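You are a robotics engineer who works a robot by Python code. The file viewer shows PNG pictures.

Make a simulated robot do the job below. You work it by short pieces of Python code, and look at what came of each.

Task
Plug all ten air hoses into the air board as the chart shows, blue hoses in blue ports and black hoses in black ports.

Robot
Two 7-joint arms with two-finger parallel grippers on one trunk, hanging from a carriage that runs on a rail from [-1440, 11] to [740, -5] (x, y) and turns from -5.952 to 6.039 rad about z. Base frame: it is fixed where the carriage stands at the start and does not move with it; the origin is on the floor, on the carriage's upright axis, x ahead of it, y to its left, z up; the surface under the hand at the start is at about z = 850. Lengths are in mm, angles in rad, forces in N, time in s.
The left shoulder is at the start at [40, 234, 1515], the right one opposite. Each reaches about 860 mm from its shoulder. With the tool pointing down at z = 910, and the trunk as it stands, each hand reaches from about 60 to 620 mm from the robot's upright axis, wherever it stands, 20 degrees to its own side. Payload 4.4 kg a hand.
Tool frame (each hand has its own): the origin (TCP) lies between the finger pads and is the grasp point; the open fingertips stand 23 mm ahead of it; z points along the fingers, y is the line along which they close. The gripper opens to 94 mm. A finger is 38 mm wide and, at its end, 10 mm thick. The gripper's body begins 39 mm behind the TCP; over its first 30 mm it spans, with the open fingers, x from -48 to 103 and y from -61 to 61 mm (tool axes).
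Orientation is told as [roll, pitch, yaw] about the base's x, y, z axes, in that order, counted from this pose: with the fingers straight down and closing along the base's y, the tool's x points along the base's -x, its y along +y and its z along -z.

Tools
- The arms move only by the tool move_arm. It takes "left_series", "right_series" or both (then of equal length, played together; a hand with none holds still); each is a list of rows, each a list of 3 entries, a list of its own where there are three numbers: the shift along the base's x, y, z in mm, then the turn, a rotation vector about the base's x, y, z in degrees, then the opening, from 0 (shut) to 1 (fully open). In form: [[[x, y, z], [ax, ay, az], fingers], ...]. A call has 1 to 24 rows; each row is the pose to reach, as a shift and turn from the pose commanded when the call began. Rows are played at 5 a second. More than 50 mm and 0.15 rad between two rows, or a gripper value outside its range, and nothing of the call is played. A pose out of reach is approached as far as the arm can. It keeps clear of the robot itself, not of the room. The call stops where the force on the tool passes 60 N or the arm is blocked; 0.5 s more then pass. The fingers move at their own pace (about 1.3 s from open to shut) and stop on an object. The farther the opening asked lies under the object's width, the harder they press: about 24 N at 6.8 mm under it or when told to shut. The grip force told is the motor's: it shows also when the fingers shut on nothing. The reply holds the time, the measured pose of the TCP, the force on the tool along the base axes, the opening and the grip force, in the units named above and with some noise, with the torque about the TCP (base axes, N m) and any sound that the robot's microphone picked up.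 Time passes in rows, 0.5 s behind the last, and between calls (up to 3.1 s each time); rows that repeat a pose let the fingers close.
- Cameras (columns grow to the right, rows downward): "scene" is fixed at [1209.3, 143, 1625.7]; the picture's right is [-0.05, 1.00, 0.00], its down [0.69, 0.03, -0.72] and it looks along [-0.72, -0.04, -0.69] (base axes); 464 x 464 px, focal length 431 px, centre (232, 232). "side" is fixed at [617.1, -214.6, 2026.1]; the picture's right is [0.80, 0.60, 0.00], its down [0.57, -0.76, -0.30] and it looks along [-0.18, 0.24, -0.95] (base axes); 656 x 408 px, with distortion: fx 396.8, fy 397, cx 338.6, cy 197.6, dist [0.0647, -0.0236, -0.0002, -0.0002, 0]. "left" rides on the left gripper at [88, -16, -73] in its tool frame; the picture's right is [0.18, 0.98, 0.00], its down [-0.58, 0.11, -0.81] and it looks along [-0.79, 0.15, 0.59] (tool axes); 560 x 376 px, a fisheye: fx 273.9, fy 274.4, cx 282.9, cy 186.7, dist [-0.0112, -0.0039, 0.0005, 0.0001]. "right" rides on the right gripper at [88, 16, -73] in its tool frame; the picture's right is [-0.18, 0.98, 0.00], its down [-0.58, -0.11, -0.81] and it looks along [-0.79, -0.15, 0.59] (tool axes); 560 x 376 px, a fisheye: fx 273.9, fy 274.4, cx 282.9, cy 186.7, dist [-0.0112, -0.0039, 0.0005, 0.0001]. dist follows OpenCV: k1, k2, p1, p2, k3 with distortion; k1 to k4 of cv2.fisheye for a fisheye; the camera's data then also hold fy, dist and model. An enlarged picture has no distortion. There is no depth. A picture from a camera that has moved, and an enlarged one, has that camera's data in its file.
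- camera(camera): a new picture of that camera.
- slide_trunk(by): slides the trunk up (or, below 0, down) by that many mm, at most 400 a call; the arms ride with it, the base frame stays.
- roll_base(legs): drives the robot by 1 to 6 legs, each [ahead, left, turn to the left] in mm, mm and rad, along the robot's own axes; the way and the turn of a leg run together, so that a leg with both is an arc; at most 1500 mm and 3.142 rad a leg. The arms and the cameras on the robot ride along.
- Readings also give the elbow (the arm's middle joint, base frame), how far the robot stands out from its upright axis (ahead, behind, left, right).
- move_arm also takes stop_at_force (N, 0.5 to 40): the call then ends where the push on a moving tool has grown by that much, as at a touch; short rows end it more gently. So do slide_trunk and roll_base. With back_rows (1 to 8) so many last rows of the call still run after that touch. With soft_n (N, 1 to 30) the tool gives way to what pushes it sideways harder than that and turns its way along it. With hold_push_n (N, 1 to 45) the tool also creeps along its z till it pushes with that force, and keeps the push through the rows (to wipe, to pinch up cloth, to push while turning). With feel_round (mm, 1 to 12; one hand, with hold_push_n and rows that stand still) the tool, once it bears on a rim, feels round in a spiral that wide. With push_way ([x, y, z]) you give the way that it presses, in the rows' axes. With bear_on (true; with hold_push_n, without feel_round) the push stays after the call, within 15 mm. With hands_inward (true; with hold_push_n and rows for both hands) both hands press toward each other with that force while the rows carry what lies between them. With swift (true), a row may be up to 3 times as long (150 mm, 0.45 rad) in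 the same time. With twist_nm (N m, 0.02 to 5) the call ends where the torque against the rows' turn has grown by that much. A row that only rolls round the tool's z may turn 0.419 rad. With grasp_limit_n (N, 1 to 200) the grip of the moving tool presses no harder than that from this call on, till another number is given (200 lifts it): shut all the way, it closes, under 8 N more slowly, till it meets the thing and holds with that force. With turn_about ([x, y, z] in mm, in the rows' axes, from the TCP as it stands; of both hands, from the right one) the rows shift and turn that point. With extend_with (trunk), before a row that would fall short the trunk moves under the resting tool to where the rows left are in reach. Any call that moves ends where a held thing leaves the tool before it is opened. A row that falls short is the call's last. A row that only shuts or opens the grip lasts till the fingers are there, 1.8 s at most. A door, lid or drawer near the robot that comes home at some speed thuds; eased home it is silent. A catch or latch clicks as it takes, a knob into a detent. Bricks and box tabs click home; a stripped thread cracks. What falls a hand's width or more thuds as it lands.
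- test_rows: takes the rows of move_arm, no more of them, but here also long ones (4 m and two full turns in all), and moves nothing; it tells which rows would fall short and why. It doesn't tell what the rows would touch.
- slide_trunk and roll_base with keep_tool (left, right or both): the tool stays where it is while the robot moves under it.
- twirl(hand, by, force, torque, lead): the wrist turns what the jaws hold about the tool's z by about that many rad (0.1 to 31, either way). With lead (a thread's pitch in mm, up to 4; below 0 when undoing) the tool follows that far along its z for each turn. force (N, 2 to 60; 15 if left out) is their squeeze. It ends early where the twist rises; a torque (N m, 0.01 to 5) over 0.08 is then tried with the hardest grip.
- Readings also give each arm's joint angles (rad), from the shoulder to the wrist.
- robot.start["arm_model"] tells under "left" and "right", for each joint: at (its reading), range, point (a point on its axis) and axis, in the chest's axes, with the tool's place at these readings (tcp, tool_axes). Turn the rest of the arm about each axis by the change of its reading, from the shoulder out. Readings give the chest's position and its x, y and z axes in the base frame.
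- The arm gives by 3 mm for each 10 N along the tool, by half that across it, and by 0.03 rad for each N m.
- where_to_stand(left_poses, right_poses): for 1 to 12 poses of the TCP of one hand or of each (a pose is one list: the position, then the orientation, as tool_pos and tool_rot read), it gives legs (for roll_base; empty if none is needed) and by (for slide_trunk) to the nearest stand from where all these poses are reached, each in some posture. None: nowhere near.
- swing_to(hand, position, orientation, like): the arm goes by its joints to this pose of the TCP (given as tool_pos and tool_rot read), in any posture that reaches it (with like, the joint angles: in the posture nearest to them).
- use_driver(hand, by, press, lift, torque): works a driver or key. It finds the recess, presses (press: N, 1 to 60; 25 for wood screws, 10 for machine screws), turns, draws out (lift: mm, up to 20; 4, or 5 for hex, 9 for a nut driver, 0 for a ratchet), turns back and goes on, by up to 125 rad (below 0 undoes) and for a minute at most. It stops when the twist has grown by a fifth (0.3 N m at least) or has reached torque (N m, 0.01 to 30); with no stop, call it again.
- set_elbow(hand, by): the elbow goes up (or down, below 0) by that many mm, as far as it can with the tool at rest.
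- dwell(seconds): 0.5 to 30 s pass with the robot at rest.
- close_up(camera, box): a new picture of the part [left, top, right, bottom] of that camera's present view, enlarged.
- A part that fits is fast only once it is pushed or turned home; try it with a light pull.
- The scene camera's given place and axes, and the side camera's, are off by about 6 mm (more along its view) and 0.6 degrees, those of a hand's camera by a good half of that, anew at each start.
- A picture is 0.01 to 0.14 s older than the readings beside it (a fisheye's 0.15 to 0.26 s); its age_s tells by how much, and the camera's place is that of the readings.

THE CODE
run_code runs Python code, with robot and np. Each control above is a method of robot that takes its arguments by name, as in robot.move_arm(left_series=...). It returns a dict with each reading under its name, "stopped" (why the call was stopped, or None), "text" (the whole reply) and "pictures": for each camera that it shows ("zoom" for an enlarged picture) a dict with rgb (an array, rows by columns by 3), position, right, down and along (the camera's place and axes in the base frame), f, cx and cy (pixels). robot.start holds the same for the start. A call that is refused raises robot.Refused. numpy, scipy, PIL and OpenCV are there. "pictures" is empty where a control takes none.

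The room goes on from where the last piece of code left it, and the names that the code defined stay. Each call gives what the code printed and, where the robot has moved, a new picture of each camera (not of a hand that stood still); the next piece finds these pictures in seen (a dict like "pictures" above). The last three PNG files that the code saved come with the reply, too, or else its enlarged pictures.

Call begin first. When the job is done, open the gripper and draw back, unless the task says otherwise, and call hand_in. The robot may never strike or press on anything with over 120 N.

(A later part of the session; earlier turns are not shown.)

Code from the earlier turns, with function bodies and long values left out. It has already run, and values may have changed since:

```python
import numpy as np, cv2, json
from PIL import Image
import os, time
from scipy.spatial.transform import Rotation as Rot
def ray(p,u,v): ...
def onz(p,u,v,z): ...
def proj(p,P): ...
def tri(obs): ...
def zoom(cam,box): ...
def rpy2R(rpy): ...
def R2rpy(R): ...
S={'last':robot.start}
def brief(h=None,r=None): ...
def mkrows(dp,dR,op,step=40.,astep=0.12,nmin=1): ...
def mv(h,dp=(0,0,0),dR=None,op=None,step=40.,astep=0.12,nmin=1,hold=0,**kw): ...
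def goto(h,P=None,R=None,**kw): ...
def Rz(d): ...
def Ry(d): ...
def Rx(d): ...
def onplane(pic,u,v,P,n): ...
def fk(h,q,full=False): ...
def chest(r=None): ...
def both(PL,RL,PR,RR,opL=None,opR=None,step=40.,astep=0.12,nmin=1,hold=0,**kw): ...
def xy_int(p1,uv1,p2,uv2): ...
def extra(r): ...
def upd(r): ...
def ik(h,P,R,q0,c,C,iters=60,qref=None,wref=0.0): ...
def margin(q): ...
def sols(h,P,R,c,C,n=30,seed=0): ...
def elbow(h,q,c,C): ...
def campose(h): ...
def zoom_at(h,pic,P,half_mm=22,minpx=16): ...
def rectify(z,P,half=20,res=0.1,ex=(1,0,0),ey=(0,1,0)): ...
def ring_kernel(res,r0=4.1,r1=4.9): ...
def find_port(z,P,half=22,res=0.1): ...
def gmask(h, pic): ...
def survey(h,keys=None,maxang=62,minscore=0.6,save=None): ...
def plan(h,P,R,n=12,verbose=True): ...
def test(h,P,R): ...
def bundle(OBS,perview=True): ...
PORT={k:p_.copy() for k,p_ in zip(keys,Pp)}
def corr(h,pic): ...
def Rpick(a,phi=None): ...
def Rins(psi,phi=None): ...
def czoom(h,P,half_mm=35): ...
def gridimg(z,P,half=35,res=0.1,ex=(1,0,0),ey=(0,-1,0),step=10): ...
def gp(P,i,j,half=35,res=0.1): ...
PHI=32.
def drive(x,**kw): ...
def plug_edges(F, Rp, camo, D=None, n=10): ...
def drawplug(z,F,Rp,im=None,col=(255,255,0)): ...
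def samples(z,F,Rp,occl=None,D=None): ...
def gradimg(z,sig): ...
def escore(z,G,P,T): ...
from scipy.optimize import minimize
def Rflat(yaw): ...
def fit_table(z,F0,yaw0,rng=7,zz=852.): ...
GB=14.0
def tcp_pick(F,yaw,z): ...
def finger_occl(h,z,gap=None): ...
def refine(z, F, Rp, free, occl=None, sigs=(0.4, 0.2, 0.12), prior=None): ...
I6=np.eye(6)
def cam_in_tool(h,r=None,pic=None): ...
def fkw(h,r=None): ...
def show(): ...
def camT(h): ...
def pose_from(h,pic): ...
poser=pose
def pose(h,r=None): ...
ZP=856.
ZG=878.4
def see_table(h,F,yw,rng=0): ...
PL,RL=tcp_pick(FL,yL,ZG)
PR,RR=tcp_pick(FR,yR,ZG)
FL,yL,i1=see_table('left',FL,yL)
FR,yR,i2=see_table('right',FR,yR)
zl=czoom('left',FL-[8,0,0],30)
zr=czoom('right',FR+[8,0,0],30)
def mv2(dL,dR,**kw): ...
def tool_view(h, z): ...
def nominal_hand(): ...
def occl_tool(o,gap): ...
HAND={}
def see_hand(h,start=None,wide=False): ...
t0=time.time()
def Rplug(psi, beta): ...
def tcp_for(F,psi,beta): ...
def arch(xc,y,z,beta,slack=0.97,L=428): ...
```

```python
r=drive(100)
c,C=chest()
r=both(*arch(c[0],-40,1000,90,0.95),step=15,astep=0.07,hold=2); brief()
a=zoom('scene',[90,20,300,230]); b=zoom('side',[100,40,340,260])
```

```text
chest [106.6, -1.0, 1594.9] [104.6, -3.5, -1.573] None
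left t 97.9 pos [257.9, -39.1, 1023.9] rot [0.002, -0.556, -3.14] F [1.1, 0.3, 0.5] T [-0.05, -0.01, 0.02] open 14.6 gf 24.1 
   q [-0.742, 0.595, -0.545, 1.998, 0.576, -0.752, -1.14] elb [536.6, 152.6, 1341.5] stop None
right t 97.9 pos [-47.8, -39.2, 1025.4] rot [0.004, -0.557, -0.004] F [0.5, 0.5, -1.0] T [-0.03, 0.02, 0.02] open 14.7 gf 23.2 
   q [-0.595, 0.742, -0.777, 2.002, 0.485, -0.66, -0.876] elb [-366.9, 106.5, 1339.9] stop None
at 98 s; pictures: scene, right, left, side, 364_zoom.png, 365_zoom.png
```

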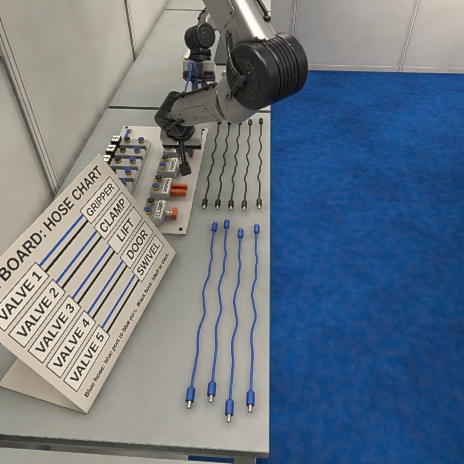

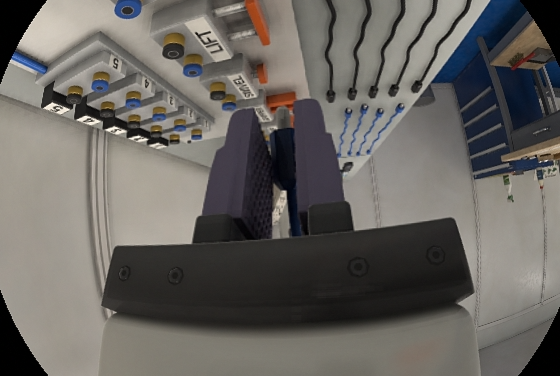

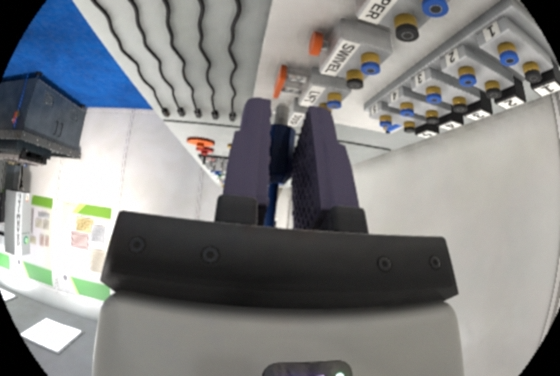

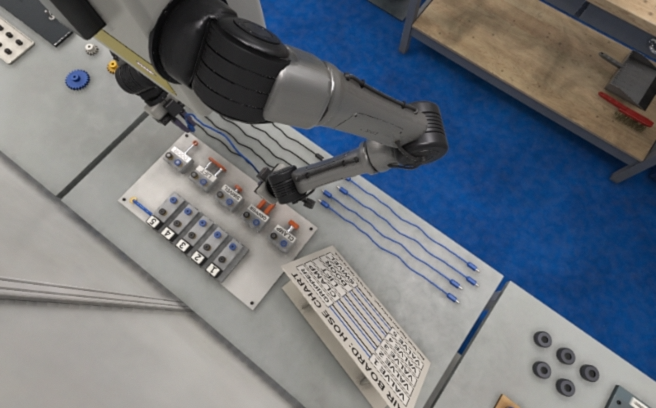

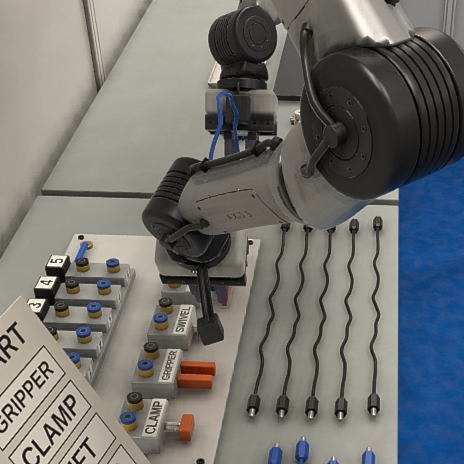

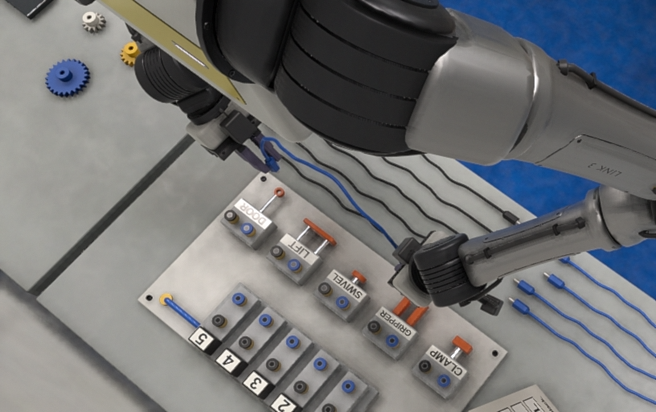

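```python
def see_hand(h,start=None,wide=False,quiet=False):
    F0,Rp0=start or nominal_hand()
    F0=F0.copy(); F0[1]=YB[h]
    pic=campose(h); tv=tool_view(h,pic); uv=proj(tv,F0-Rp0[:,0]*7); s=55
    z=tool_view(h,zoom(h,[uv[0]-s,uv[1]-s,uv[0]+s,uv[1]+s])); oc=occl_tool(z['position'],S['last'][h+'_opening'])
    a=Rp0[:,0]; vd=F0-z['position']; vd/=np.linalg.norm(vd)
    free=[np.r_[a,0,0,0],I6[1],np.r_[vd*3,0,0,0],np.r_[0,0,0,0,2,0],np.r_[0,0,0,a*3]]
    res=[]
    for da in ((-4,-2,0,2,4) if wide else (-1.2,0,1.2)):
        res.append(refine(z,F0+a*da,Rp0,free,oc,sigs=(0.3,0.15),prior=np.array([5,0.3,0.7,1.0,0.4])))
    res.sort(key=lambda t:-t[2])
    for F,Rp,sc in res[:(1 if quiet else 3)]:
        a=Rp[:,0]; print(h,'F',F,'tip',F+a*14,'phi',round(np.degrees(np.arctan2(a[0],a[2])),1),'roll',round(np.degrees(np.arcsin(Rp[1,2])),1),round(sc,3))
    F,Rp,sc=res[0]; HAND[h]=(F,Rp); return drawplug(z,F,Rp)
YB={'left':1.15,'right':-0.65}
def above(k,psi,gap): return tcp_for(PORT[k]+[0,0,14+gap],psi,90)
plan('left',*above('swivel_b',35,60)); plan('right',*above('v5_b',215,60))
r=both(*above('swivel_b',35,60),*above('v5_b',215,60),step=25,astep=0.08); brief()
r=both(*above('swivel_b',35,12),*above('v5_b',215,12),step=12,hold=2); brief()
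Image.fromarray(np.hstack([see_hand('left'),see_hand('right')])).save('a.png')
zl=czoom('left',PORT['swivel_b']+[0,0,8],28); zr=czoom('right',PORT['v5_b']+[0,0,8],28)
Image.fromarray(np.hstack([zl['rgb'],zr['rgb']])).save('b.png')
print(proj(zl,PORT['swivel_b']),proj(zr,PORT['v5_b']))
```

```text
plan left [-0.74  0.09 -0.35  1.88  0.25 -0.72 -0.83] err 0.0 margin 0.41 elbow [ 362.76  190.36 1298.7 ] miny 159.0
plan right [ 0.14  0.55 -1.03  1.65  1.   -1.13 -1.46] err 0.0 margin 0.52 elbow [-302.68  -99.86 1266.18] miny -100.0
left t 100.3 pos [176.8, -118.4, 1003.0] rot [-0.003, -0.558, -2.529] F [-0.9, -0.2, -0.1] T [0.07, 0.0, -0.01] open 14.6 gf 24.0 
   q [-0.745, 0.093, -0.353, 1.883, 0.257, -0.717, -0.829] elb [362.2, 191.7, 1297.1] stop None
right t 100.3 pos [-1.2, -238.0, 1001.8] rot [0.0, -0.565, 0.616] F [-0.7, -1.1, 0.1] T [-0.01, 0.01, -0.01] open 14.7 gf 24.0 
   q [0.138, 0.562, -1.033, 1.653, 1.018, -1.131, -1.477] elb [-304.8, -99.7, 1269.4] stop None
left t 102.0 pos [176.1, -118.9, 955.3] rot [-0.005, -0.558, -2.53] F [0.0, 0.1, 0.2] T [0.0, -0.02, 0.03] open 14.6 gf 23.7 
   q [-0.67, 0.103, -0.375, 1.698, 0.302, -0.6, -0.846] elb [367.0, 167.9, 1282.3] stop None
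right t 102.0 pos [2.9, -239.0, 954.9] rot [-0.004, -0.555, 0.609] F [-0.4, 0.2, 0.1] T [0.01, 0.0, -0.02] open 14.7 gf 23.9 
   q [0.138, 0.492, -1.049, 1.47, 1.021, -1.045, -1.573] elb [-283.7, -99.9, 1255.9] stop None
left F [-6.49  0.73 30.84] tip [ 1.04  0.73 42.65] phi 32.5 roll 0.9 0.678
left F [-7.6   0.97 32.36] tip [-0.07  0.97 44.16] phi 32.5 roll -2.6 0.678
left F [-7.5   0.95 32.23] tip [ 0.03  0.96 44.04] phi 32.5 roll -2.5 0.676
right F [-7.11 -0.32 31.39] tip [ 0.02 -0.32 43.43] phi 30.7 roll 2.5 0.682
right F [-7.09 -0.31 31.36] tip [ 0.08 -0.31 43.38] phi 30.8 roll 2.4 0.681
right F [-9.56 -0.8  35.45] tip [-3.5  -0.77 48.07] phi 25.7 roll 2.4 0.53
[284.94 202.71] [268.92 219.39]
at 102 s; pictures: scene, right, left, side, a.png, b.png
```

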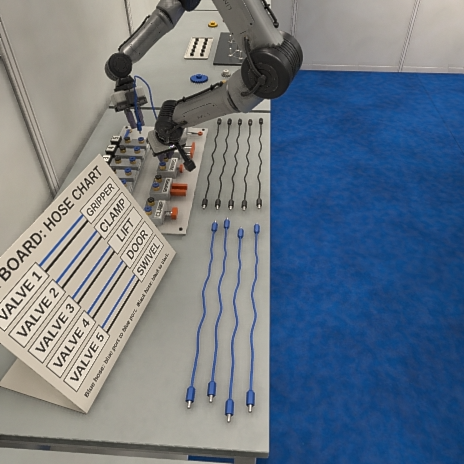

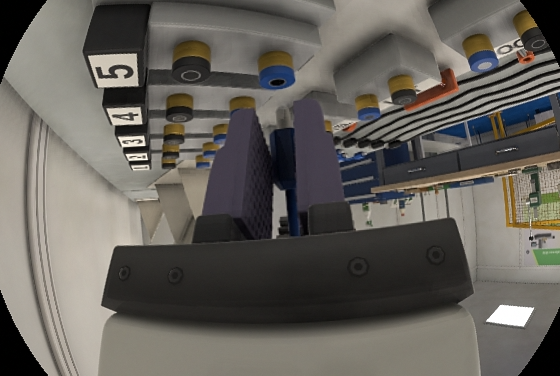

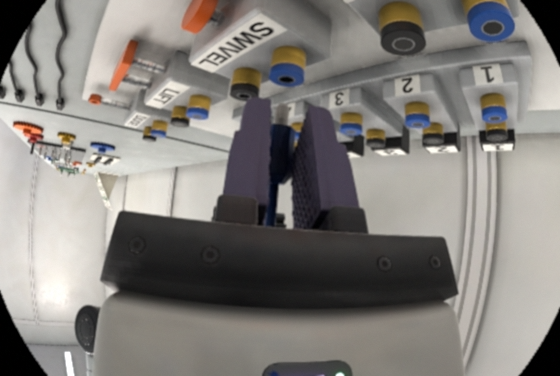

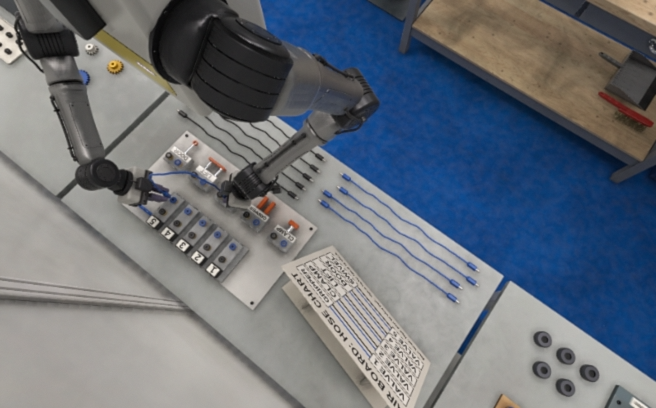

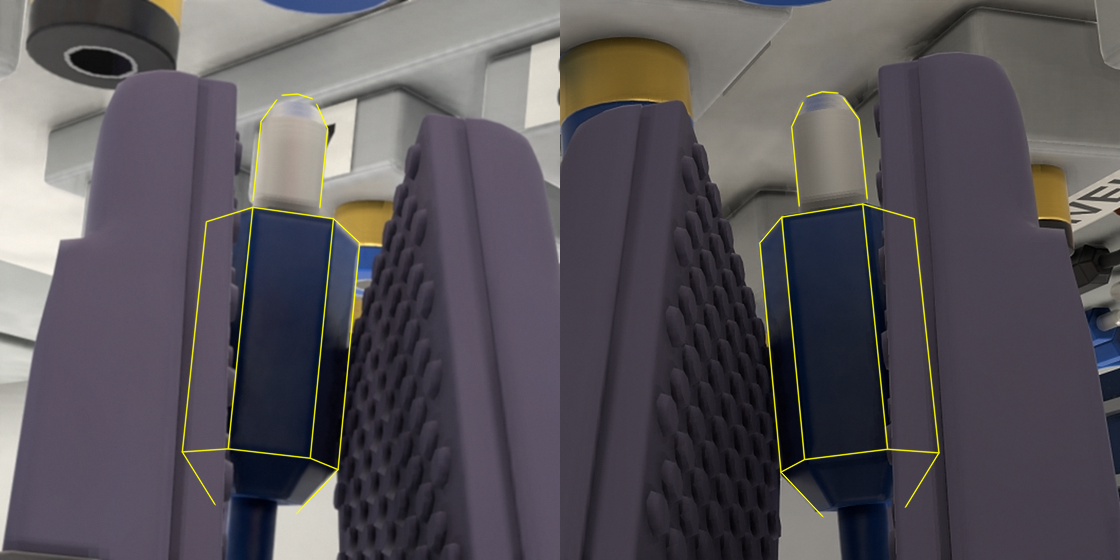

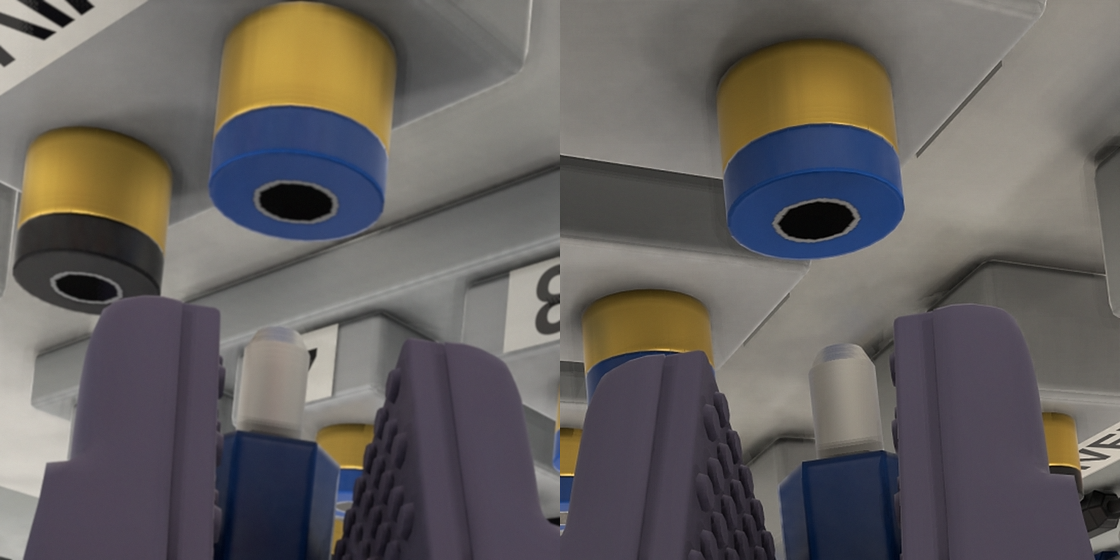

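```python
PD=dict(R=10.0,ri=4.05,ro=4.75,hc=6.0,Rb=10.0,H=17.)
def port_samples(o,Pc,D=None,up=np.array([0,0,1.])):
    D=D or PD; c=o-Pc; c=c-up*(c@up); dist=np.linalg.norm(c); c/=dist; s=np.cross(up,c); P=[];T=[]
    def arc(r,dz,t0,t1,n):
        for t in np.radians(np.linspace(t0,t1,n)):
            P.append(Pc+up*dz+r*(np.cos(t)*c+np.sin(t)*s)); T.append(-np.sin(t)*c+np.cos(t)*s)
    arc(D['R'],0,90,270,15); arc(D['R'],0,-70,70,7); arc(D['ri'],0,0,345,24); arc(D['ro'],0,0,345,24); arc(D['R'],-D['hc'],-75,75,15); arc(D['Rb'],-D['H'],-70,70,7)
    t=np.arccos(D['R']/dist)
    for sg in (1,-1):
        for dz in np.linspace(0.5,D['H']-2,14):
            r=D['R'] if dz<D['hc'] else D['Rb']
            P.append(Pc-up*dz+r*(np.cos(t)*c+sg*np.sin(t)*s)); T.append(up)
    return np.array(P),np.array(T)
def fit_port(z,Pc,occl=None,dims=False,rng=3):
    o=z['position']; vd=Pc-o; dist=np.linalg.norm(vd); vd/=dist; e1=np.cross(vd,[0,0,1]); e1/=np.linalg.norm(e1); e2=np.cross(e1,vd); sc=z['f']/dist
    P,T=port_samples(o,Pc); keep=np.ones(len(P),bool) if occl is None else ~occl(P)
    G=gradimg(z,0.35*sc); best=max((escore(z,G,P[keep]+a*e1+b*e2,T[keep]),a,b) for a in np.arange(-rng,rng+.1,.5) for b in np.arange(-rng,rng+.1,.5))
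    names=['R','ri','ro','hc','Rb','H']; x=np.r_[best[1],best[2],np.zeros(6 if dims else 1)]
    def ap(x):
        if dims: return Pc+x[0]*e1+x[1]*e2,{k:PD[k]+v*0.5 for k,v in zip(names,x[2:])}
        return Pc+x[0]*e1+x[1]*e2+x[2]*4*vd,PD
    for sig in (0.25,0.12):
        G=gradimg(z,max(1.1,sig*sc))
        def f(x):
            P,T=port_samples(o,*ap(x)); return -escore(z,G,P[keep],T[keep])
        s=minimize(f,x,method='Nelder-Mead',options=dict(initial_simplex=np.vstack([x,x+0.3*np.eye(len(x))]),xatol=0.01,fatol=1e-4,maxfev=900)); x=s.x
    X,D=ap(x); im=z['rgb'].copy()
    for uv in proj(z,port_samples(o,X,D)[0][keep]): cv2.circle(im,tuple(np.round((uv-0.5)*16).astype(int)),20,(255,0,0),-1,cv2.LINE_AA,4)
    return X,D,-s.fun,im
ims=[]
for z,k in ((zl,'swivel_b'),(zr,'v5_b')):
    X,D,sc,im=fit_port(z,PORT[k],dims=True); print(k,X-PORT[k],{a:round(b,2) for a,b in D.items()},sc); ims.append(im)
Image.fromarray(np.hstack(ims)).save('a.png')
```

```text
swivel_b [ 0.82 -0.76 -0.2 ] {'R': np.float64(9.35), 'ri': np.float64(3.88), 'ro': np.float64(3.88), 'hc': np.float64(5.23), 'Rb': np.float64(9.5), 'H': np.float64(18.55)} 0.7726264629135742
v5_b [ 0.84 -1.68 -0.07] {'R': np.float64(9.92), 'ri': np.float64(4.23), 'ro': np.float64(4.24), 'hc': np.float64(6.13), 'Rb': np.float64(9.98), 'H': np.float64(17.28)} 0.6079948075317525
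at 102 s; pictures: a.png
```

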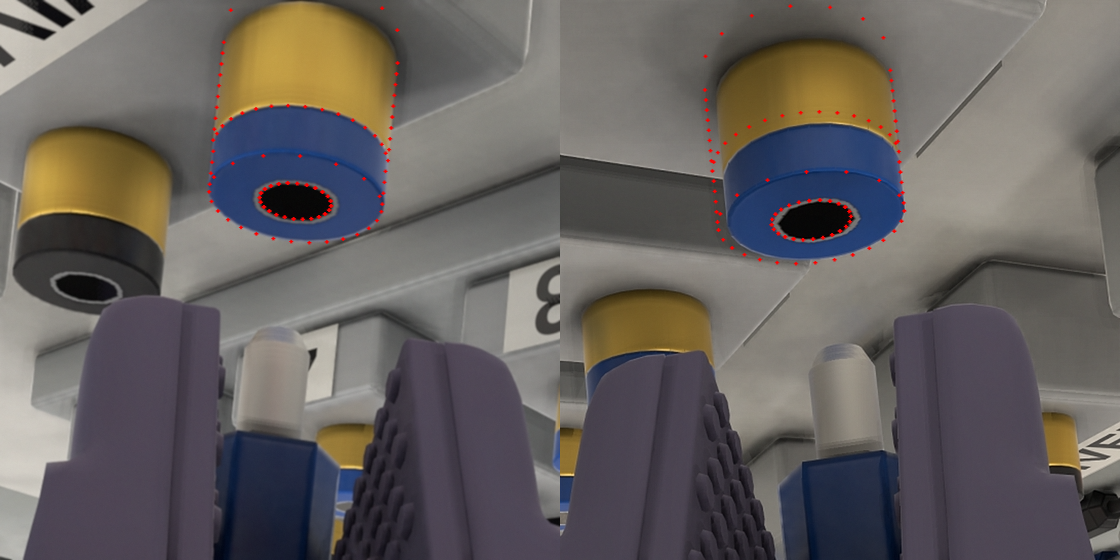

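```python
PD=dict(R=9.3,ri=3.9,ro=4.55,hc=5.0,Rb=9.35,H=14.)
def port_samples(o,Pc,D=None,up=np.array([0,0,1.])):
    D=D or PD; c=o-Pc; c=c-up*(c@up); dist=np.linalg.norm(c); c/=dist; s=np.cross(up,c); P=[];T=[]
    def arc(r,dz,ts):
        for t in np.radians(ts):
            P.append(Pc+up*dz+r*(np.cos(t)*c+np.sin(t)*s)); T.append(-np.sin(t)*c+np.cos(t)*s)
    arc(D['R'],0,np.linspace(90,270,15)); arc(D['R'],0,np.linspace(-60,60,5)); arc(D['ri'],0,np.arange(0,360,20)); arc(D['ro'],0,np.arange(0,360,20)); arc(D['Rb'],-D['hc'],np.linspace(-80,80,17))
    t=np.arccos(D['R']/dist)
    for sg in (1,-1):
        for dz in np.linspace(0.5,12,16):
            r=D['R'] if dz<D['hc'] else D['Rb']
            P.append(Pc-up*dz+r*(np.cos(t)*c+sg*np.sin(t)*s)); T.append(up)
    return np.array(P),np.array(T)
ims=[]
for z,k in ((zl,'swivel_b'),(zr,'v5_b')):
    X,D,sc,im=fit_port(z,PORT[k],dims=True); print(k,X-PORT[k],{a:round(float(b),2) for a,b in D.items()},sc)
    X,D,sc,im=fit_port(z,PORT[k]); print(k,X-PORT[k],sc); ims.append(im)
Image.fromarray(np.hstack(ims)).save('a.png')
for h,k in (('left','swivel_k'),('left','gripper_k'),('left','gripper_b'),('right','v5_k'),('right','v4_k'),('right','lift_k')):
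    z=czoom(h,PORT[k]-[0,0,4],20); X,D,sc,im=fit_port(z,PORT[k],dims=True); print(h,k,X-PORT[k],{a:round(float(b),2) for a,b in D.items()},sc)
```

```text
swivel_b [ 0.82 -0.77 -0.2 ] {'R': 9.33, 'ri': 3.87, 'ro': 3.87, 'hc': 5.24, 'Rb': 9.34, 'H': 14.44} 0.7968250239212956
swivel_b [ 1.23 -0.45 -0.03] 0.7750935885005976
v5_b [ 0.62 -1.26 -0.06] {'R': 9.37, 'ri': 3.92, 'ro': 4.53, 'hc': 5.28, 'Rb': 9.22, 'H': 14.19} 0.7998391767364206
v5_b [ 0.06 -1.53  0.24] 0.7954759323783902
left swivel_k [ 0.61 -0.88 -0.08] {'R': 9.38, 'ri': 3.85, 'ro': 4.49, 'hc': 5.17, 'Rb': 9.36, 'H': 14.11} 0.786247134523027
left gripper_k [ 1.54 -0.49 -0.14] {'R': 9.28, 'ri': 3.95, 'ro': 4.72, 'hc': 5.1, 'Rb': 9.48, 'H': 13.78} 0.7951686334733814
left gripper_b [ 1.83 -0.    0.1 ] {'R': 9.21, 'ri': 3.9, 'ro': 4.7, 'hc': 4.94, 'Rb': 9.46, 'H': 13.99} 0.7967554381417438
right v5_k [ 0.25 -1.24  0.16] {'R': 9.23, 'ri': 3.94, 'ro': 4.55, 'hc': 5.1, 'Rb': 9.25, 'H': 13.96} 0.7744153419638795
right v4_k [ 0.22 -1.33  0.27] {'R': 9.2, 'ri': 4.25, 'ro': 4.46, 'hc': 5.04, 'Rb': 9.21, 'H': 14.05} 0.793822471615988
right lift_k [ 0.91 -0.8  -0.38] {'R': 9.38, 'ri': 4.19, 'ro': 4.45, 'hc': 5.09, 'Rb': 9.42, 'H': 14.1} 0.8200038038550088
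at 102 s; pictures: a.png
```

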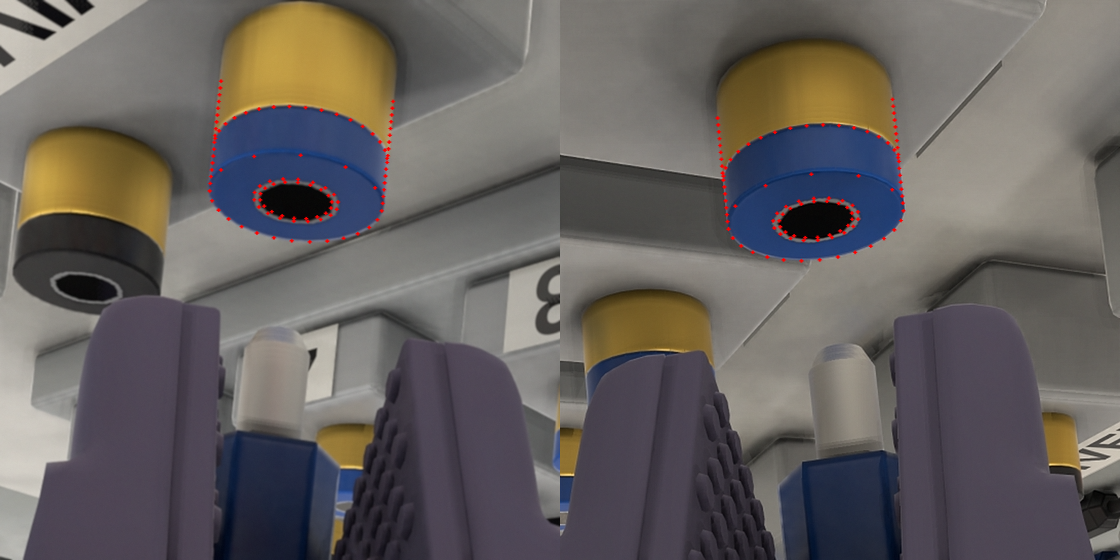

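```python
PD=dict(R=9.3,ri=3.9,ro=4.55,hc=5.15,Rb=9.3,H=14.)
def world_occl(h,z,p,R):
    f=occl_tool(R.T@(z['position']-p),S['last'][h+'_opening']); F,Rp=HAND[h]; Fw=p+R@F; a=R@Rp[:,0]; o=z['position']
    def g(P):
        out=f((P-p)@R); d=P-o; d=d/np.linalg.norm(d,axis=1)[:,None]
        for t in (2,6,10,13):
            Q=Fw+a*t-o; out|=np.linalg.norm(np.cross(d,Q),axis=1)<4
        return out
    return g
def offset(h,k):
    pic=campose(h); p,R=pose_from(h,pic); zraw=zoom_at(h,pic,PORT[k]+[0,0,4],24); p,R=pose_from(h,zraw); z=corr(h,zraw)
    X,D,sc,im=fit_port(z,PORT[k],world_occl(h,z,p,R))
    vd=X-z['position']; vd/=np.linalg.norm(vd); X=X+0.4*vd*((PORT[k]-X)@vd)
    F,Rp=HAND[h]; tip=p+R@(F+Rp[:,0]*14); a=R@Rp[:,0]
    hd=R[:,0].copy(); hd[2]=0; hd/=np.linalg.norm(hd); lat=np.cross([0,0,1],hd); d=X-tip
    print(h,k,'port seen',X-PORT[k],round(sc,2),'tip->port h %.2f lat %.2f z %.2f'%(d@hd,d@lat,d[2]),'lean',np.degrees(a[:2]))
    drawplug(z,p+R@F,R@Rp,im); return d,a,im
def blend(h,w=0.5):
    F,Rp=HAND[h]; F0,Rp0=nominal_hand(); o=camT(h)[0]; vd=F-o; vd/=np.linalg.norm(vd); up=np.array([np.cos(np.radians(PHI)),0,-np.sin(np.radians(PHI))])
    F=F+w*vd*((F0-F)@up)/(vd@up); ph=np.arctan2(Rp[0,0],Rp[2,0]); HAND[h]=(F,Ry(w*(PHI-np.degrees(ph)))@Rp)
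blend('left');blend('right'); print(HAND)
d,a,im=offset('right','v5_b')
r=mv('right',d+[0,0,3],step=4,hold=2)
d,a,im=offset('right','v5_b'); Image.fromarray(im).save('a.png')
if np.hypot(d[0],d[1])>0.5:
    r=mv('right',[d[0],d[1],0],hold=2); d,a,im2=offset('right','v5_b'); Image.fromarray(np.hstack([im,im2])).save('a.png')
r=mv('right',(0,0,-12),step=1.0,stop_at_force=5); brief('right')
d,a,im=offset('right','v5_b'); Image.fromarray(im).save('b.png')
```

```text
{'left': (array([-6.68,  0.76, 31.06]), array([[ 0.53,  0.01, -0.85],
       [-0.  ,  1.  ,  0.02],
       [ 0.85, -0.01,  0.53]])), 'right': (array([-7.02, -0.31, 31.29]), array([[ 0.52,  0.04, -0.85],
       [ 0.  ,  1.  ,  0.04],
       [ 0.85, -0.02,  0.52]]))}
right v5_b port seen [ 0.66 -1.15 -0.14] 0.8 tip->port h 1.61 lat 0.98 z -13.82 lean [0.62 0.2 ]
right v5_b port seen [-0.21 -1.1  -1.05] 0.79 tip->port h -0.81 lat 0.47 z -3.82 lean [0.4  0.14]
right v5_b port seen [-0.59 -0.6  -1.07] 0.79 tip->port h -0.68 lat -0.20 z -4.06 lean [0.41 0.14]
STOPPED stopped in row 8 (right hand): the force on the tool changed by as much as was asked; the commanded pose now lies on the row's line, as far along as the tool got
right t 105.9 pos [1.4, -239.2, 939.7] rot [-0.004, -0.556, 0.609] F [0.2, -0.8, 0.0] T [-0.01, 0.01, 0.03] open 14.7 gf 23.5 
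   q [0.143, 0.468, -1.052, 1.4, 1.035, -1.019, -1.618] elb [-275.6, -102.1, 1250.9] stop stopped in row 8 (right hand): the force on the tool changed by as much as was asked; the commanded pose now lies on the row's line, as far along as the tool got
right v5_b port seen [ 0.61 -1.82 -0.69] 0.76 tip->port h -0.34 lat -0.28 z 1.65 lean [0.43 0.08]
at 106 s; pictures: scene, right, side, a.png, b.png
```

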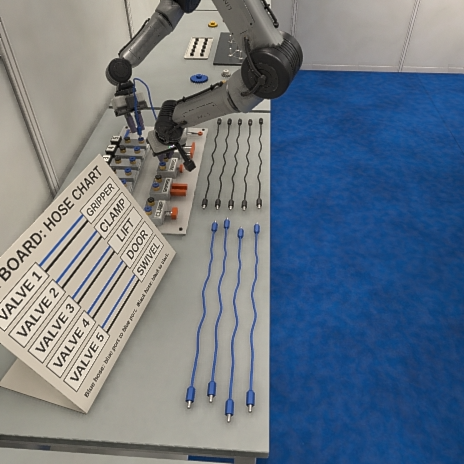

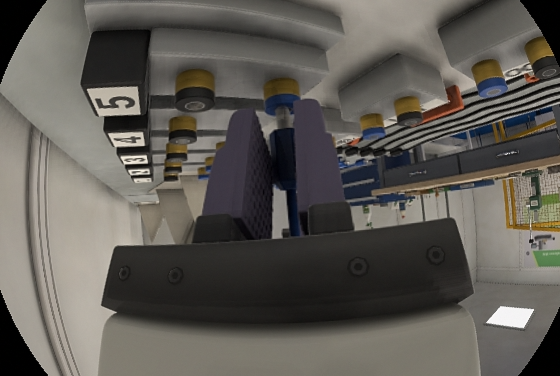

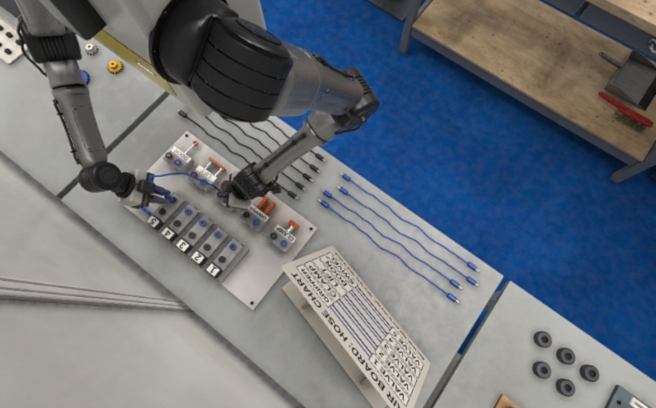

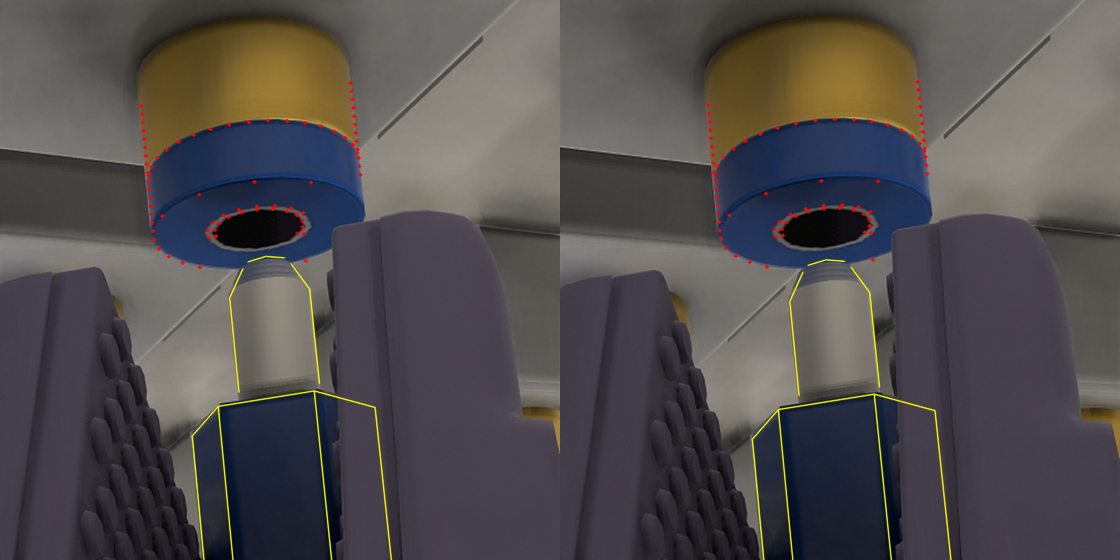

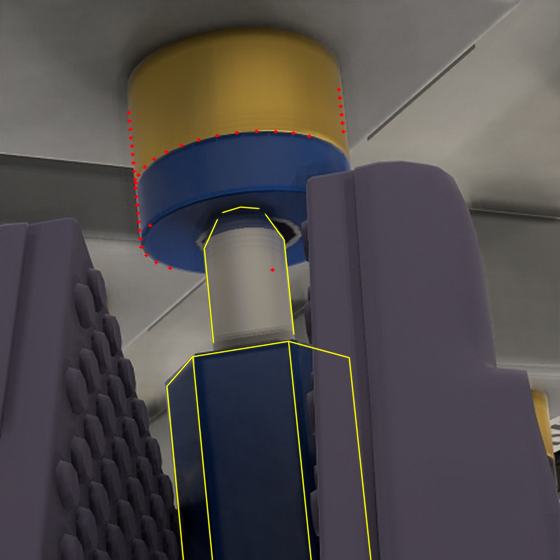

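```python
def st(h):
    r=S['last']; p,R=pose(h); hd=R[:,0].copy(); hd[2]=0; hd/=np.linalg.norm(hd); lat=np.cross([0,0,1],hd); F=np.array(r[h+'_ft_force'])
    print('z',round((p[2]+r[h+'_tool_pos'][2]+fkw(h)[0][2])/3,1),'F h %.1f lat %.1f z %.1f'%(F@hd,F@lat,F[2]),'T',r[h+'_wrist_torque'],'open',r[h+'_opening'])
for i in range(4):
    r=mv('right',(0,0,-1.5),hold=3); st('right')
    if r['right_ft_force'][2]>14: break
print(r['text'])
d,a,im=offset('right','v5_b'); Image.fromarray(im).save('b.png')
```

```text
z 939.1 F h -0.6 lat -0.2 z 3.7 T [0.05, -0.07, -0.03] open 14.7
z 939.1 F h 1.4 lat -3.4 z 9.2 T [0.18, -0.08, 0.03] open 14.7
z 938.7 F h 1.4 lat -2.6 z 12.2 T [0.18, -0.15, 0.05] open 14.7
z 938.5 F h -0.3 lat -2.1 z 17.9 T [0.27, -0.23, 0.06] open 14.7
time: 109.5
left_tool_pos: [174.8, -119.2, 954.9]
left_tool_rot: [-0.006, -0.559, -2.531]
left_ft_force: [0.0, -0.3, -0.7]
left_mean force: [-0.41, 0.28, -0.21]
left_wrist_torque: [0.01, 0.03, 0.01]
left_opening: 14.6
left_finger_force: 23.9
left_joint angles: [-0.668, 0.103, -0.375, 1.698, 0.302, -0.6, -0.846]
left_elbow: [367.0, 167.9, 1282.3]
right_tool_pos: [1.1, -239.9, 939.2]
right_tool_rot: [-0.003, -0.567, 0.608]
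right_ft_force: [-1.0, 1.9, 17.9]
right_mean force: [-1.93, 1.55, 18.62]
right_wrist_torque: [0.27, -0.23, 0.06]
right_opening: 14.7
right_finger_force: 24.1
right_joint angles: [0.145, 0.464, -1.049, 1.388, 1.058, -1.021, -1.639]
right_elbow: [-271.2, -102.4, 1252.8]
right joints allow a turn about the tool's z of: [4.887, -1.396]
trunk travel left (down, up): [-731.0, 39.0]
robot x, y, heading: [104.2, -3.4, -1.573]
stands out: [351.0, 250.0, 326.0, 462.0]
chest position: [104.9, -0.0, 1593.8]
chest axes: [[-0.0045, -1.0, 0.0002], [1.0, -0.0045, -0.0004], [0.0004, 0.0002, 1.0]]
right v5_b port seen [ 0.77 -0.46 -1.67] 0.76 tip->port h -0.08 lat -0.95 z 1.78 lean [1.06 0.67]
at 110 s; pictures: scene, side, b.png
```

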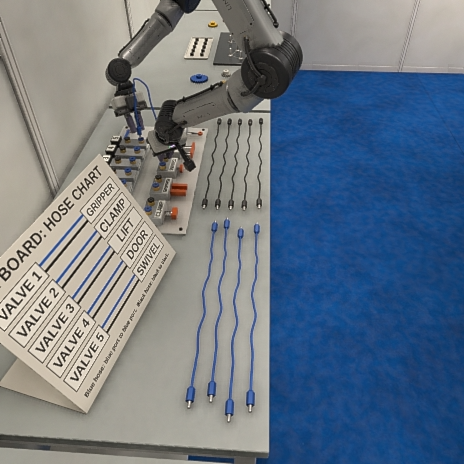

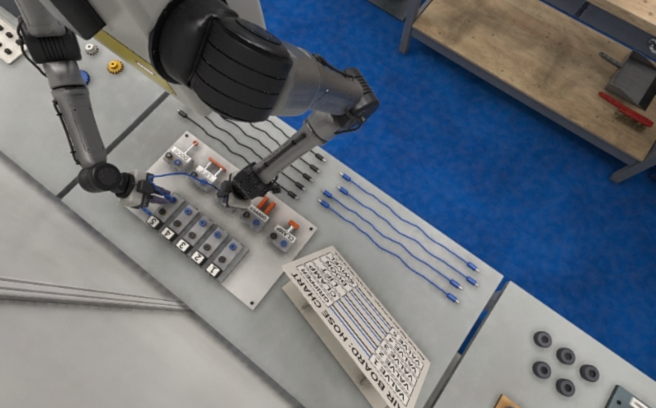

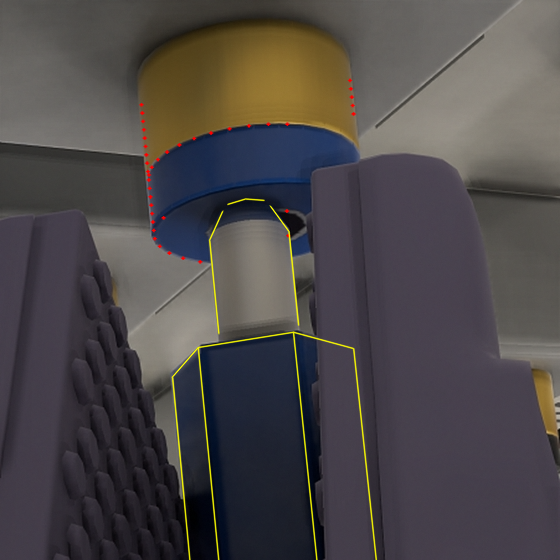

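```python
r=mv('right',(0,0,4.5),hold=3); st('right')
zc=czoom('right',PORT['v5_b']+[0,0,2],12); p,R=pose('right')
Image.fromarray(cv2.resize(zc['rgb'],None,fx=1.6,fy=1.6,interpolation=cv2.INTER_CUBIC)).save('a.png')
d,a,im=offset('right','v5_b')
print(zc['position'],proj(zc,PORT['v5_b']),zc['f']/np.linalg.norm(zc['position']-PORT['v5_b']))
z2=czoom('left',PORT['v5_b']+[0,0,15],35); Image.fromarray(z2['rgb']).save('b.png')
z3=zoom('scene',[115,105,165,155]); Image.fromarray(z3['rgb']).save('c.png')
```

```text
z 938.9 F h 0.9 lat 1.1 z 6.2 T [0.04, -0.08, -0.01] open 14.7
right v5_b port seen [-0.1  -2.04 -0.97] 0.74 tip->port h -0.17 lat -0.85 z 1.75 lean [0.73 0.16]
[ -95.06 -289.3   953.61] [271.11 242.91] 14.747235622255246
at 110 s; pictures: scene, side, a.png, b.png, c.png
```

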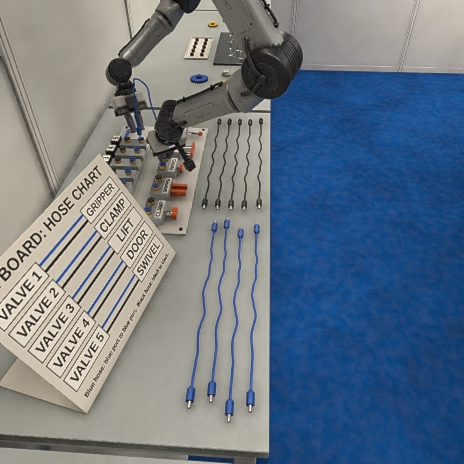

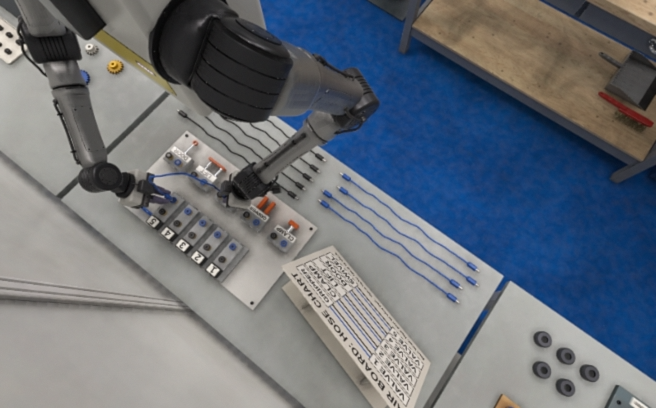

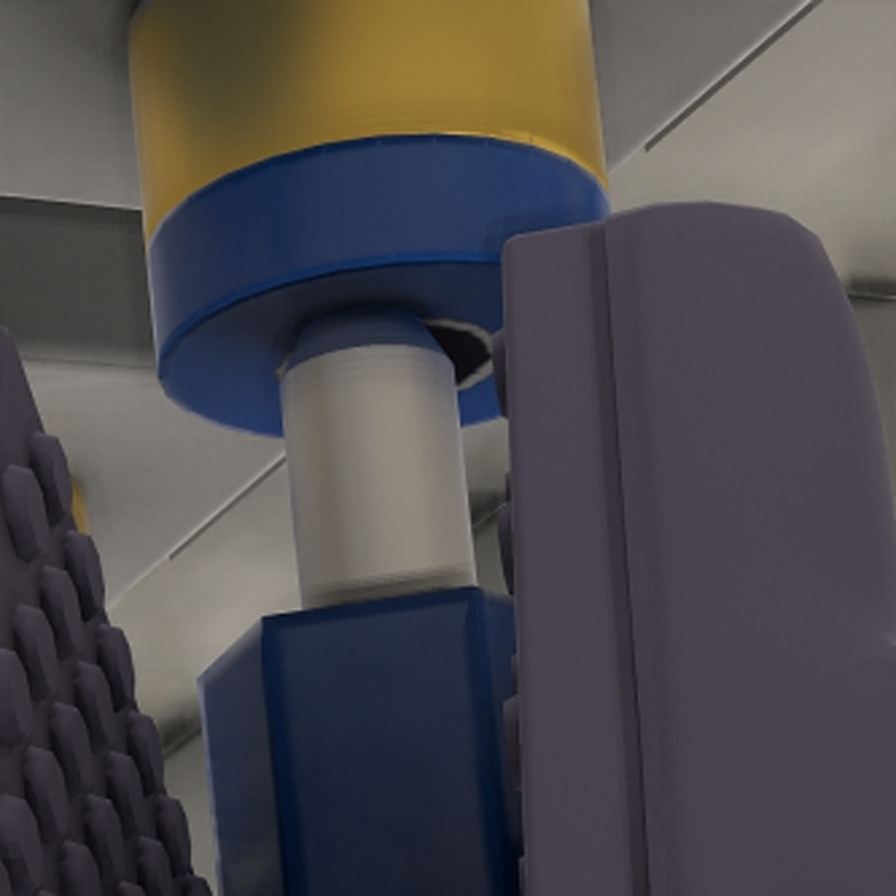

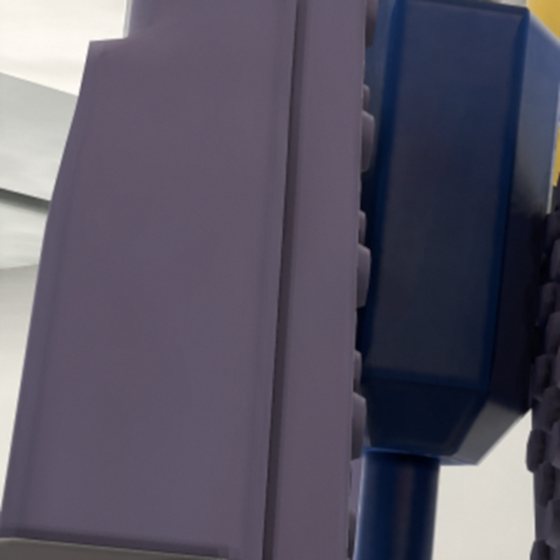

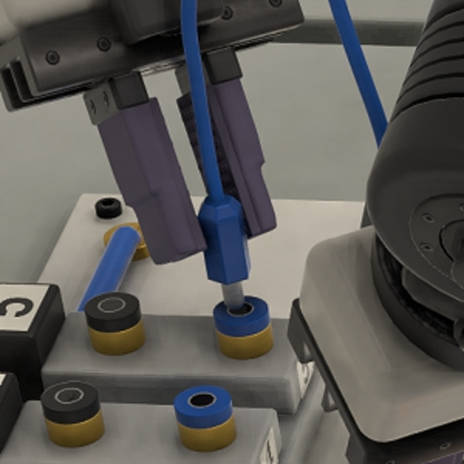

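```python
def rescale(h,k):
    F,Rp=HAND[h]; o=tool_view(h,campose(h))['position']; tip=F+Rp[:,0]*14; tip=o+(tip-o)*k; HAND[h]=(tip-Rp[:,0]*14,Rp)
KB={'left':0.968,'right':0.968}
rescale('right',KB['right']); rescale('left',KB['left'])
r=mv('right',(0,0,5),hold=2); st('right')
d,a,im=offset('right','v5_b')
r=mv('right',[d[0],d[1],0],hold=2); d,a,im2=offset('right','v5_b')
z3=zoom('scene',[122,118,158,154]); Image.fromarray(z3['rgb']).save('c.png')
r=mv('right',(0,0,-12),step=1.0,stop_at_force=5); st('right')
d,a,im=offset('right','v5_b')
zc=czoom('right',PORT['v5_b']+[0,0,2],16); Image.fromarray(np.hstack([im,zc['rgb']])).save('b.png')
```

```text
z 941.8 F h -0.5 lat 0.7 z -0.3 T [0.02, 0.01, -0.01] open 14.7
right v5_b port seen [-0.5  -1.61 -1.22] 0.76 tip->port h -4.52 lat -0.30 z -2.91 lean [0.38 0.21]
right v5_b port seen [ 0.29 -0.98  0.34] 0.79 tip->port h 0.26 lat 0.57 z -2.70 lean [0.5  0.13]
STOPPED stopped in row 11 (right hand): the force on the tool changed by as much as was asked; the commanded pose now lies on the row's line, as far along as the tool got
z 933.9 F h 1.9 lat -1.1 z -2.4 T [-0.08, 0.08, 0.05] open 14.7
right v5_b port seen [-0.12 -0.5  -0.84] 0.78 tip->port h -0.89 lat 0.28 z 4.84 lean [0.1  0.04]
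at 115 s; pictures: scene, right, side, c.png, b.png
```

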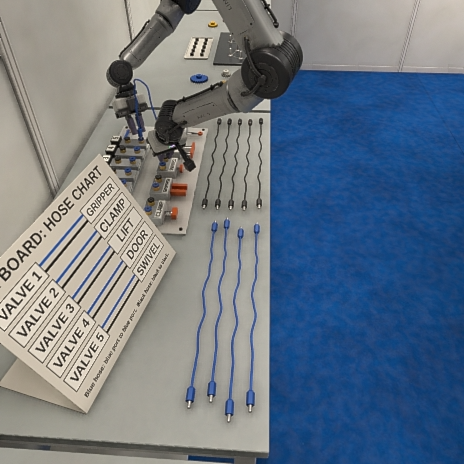

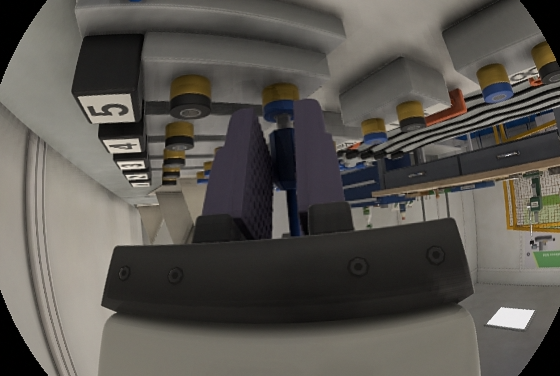

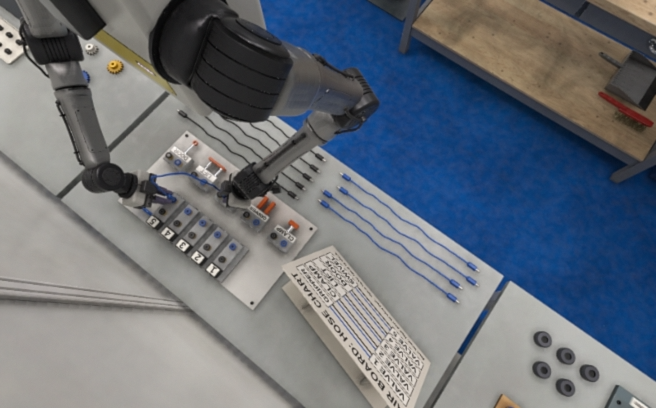

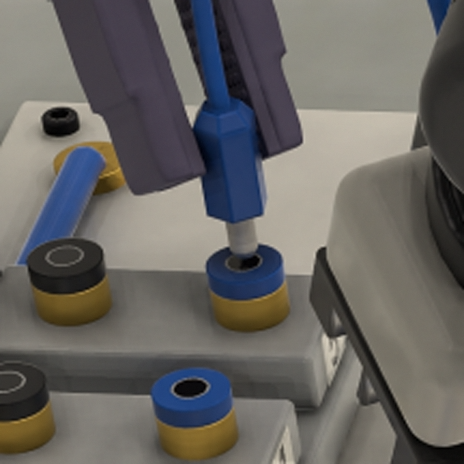

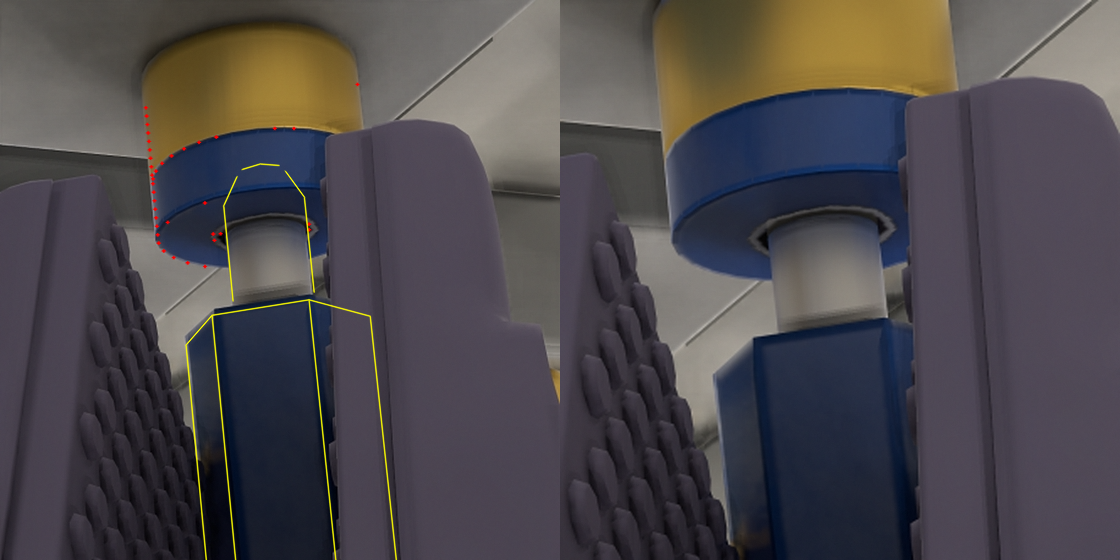

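```python
for i in range(9):
    r=mv('right',(0,0,-2),hold=3); st('right')
    if r['right_mean force'][2]>24: break
zc=czoom('right',PORT['v5_b']+[0,0,6],22); Image.fromarray(zc['rgb']).save('b.png')
z3=zoom('scene',[122,118,158,154]); Image.fromarray(z3['rgb']).save('c.png')
```

```text
z 933.9 F h 2.2 lat -2.5 z 2.3 T [0.06, 0.07, 0.0] open 14.7
z 932.3 F h 1.8 lat -2.2 z 4.2 T [0.06, 0.05, 0.05] open 14.7
z 931.4 F h 2.7 lat -2.6 z 6.8 T [0.11, -0.07, 0.02] open 14.7
z 929.8 F h 2.0 lat -2.9 z 11.7 T [0.19, -0.13, 0.07] open 14.7
z 928.9 F h 2.3 lat -4.2 z 9.0 T [0.21, -0.09, 0.09] open 14.7
z 926.0 F h 2.0 lat -3.8 z 10.6 T [0.21, -0.08, 0.04] open 14.7
z 925.8 F h 2.2 lat -2.8 z 14.1 T [0.24, -0.2, 0.06] open 14.7
z 925.7 F h 2.4 lat -3.2 z 20.2 T [0.36, -0.28, 0.09] open 14.7
z 926.1 F h 0.8 lat -6.8 z 26.8 T [0.44, -0.44, 0.16] open 14.7
at 123 s; pictures: scene, right, side, b.png, c.png
```

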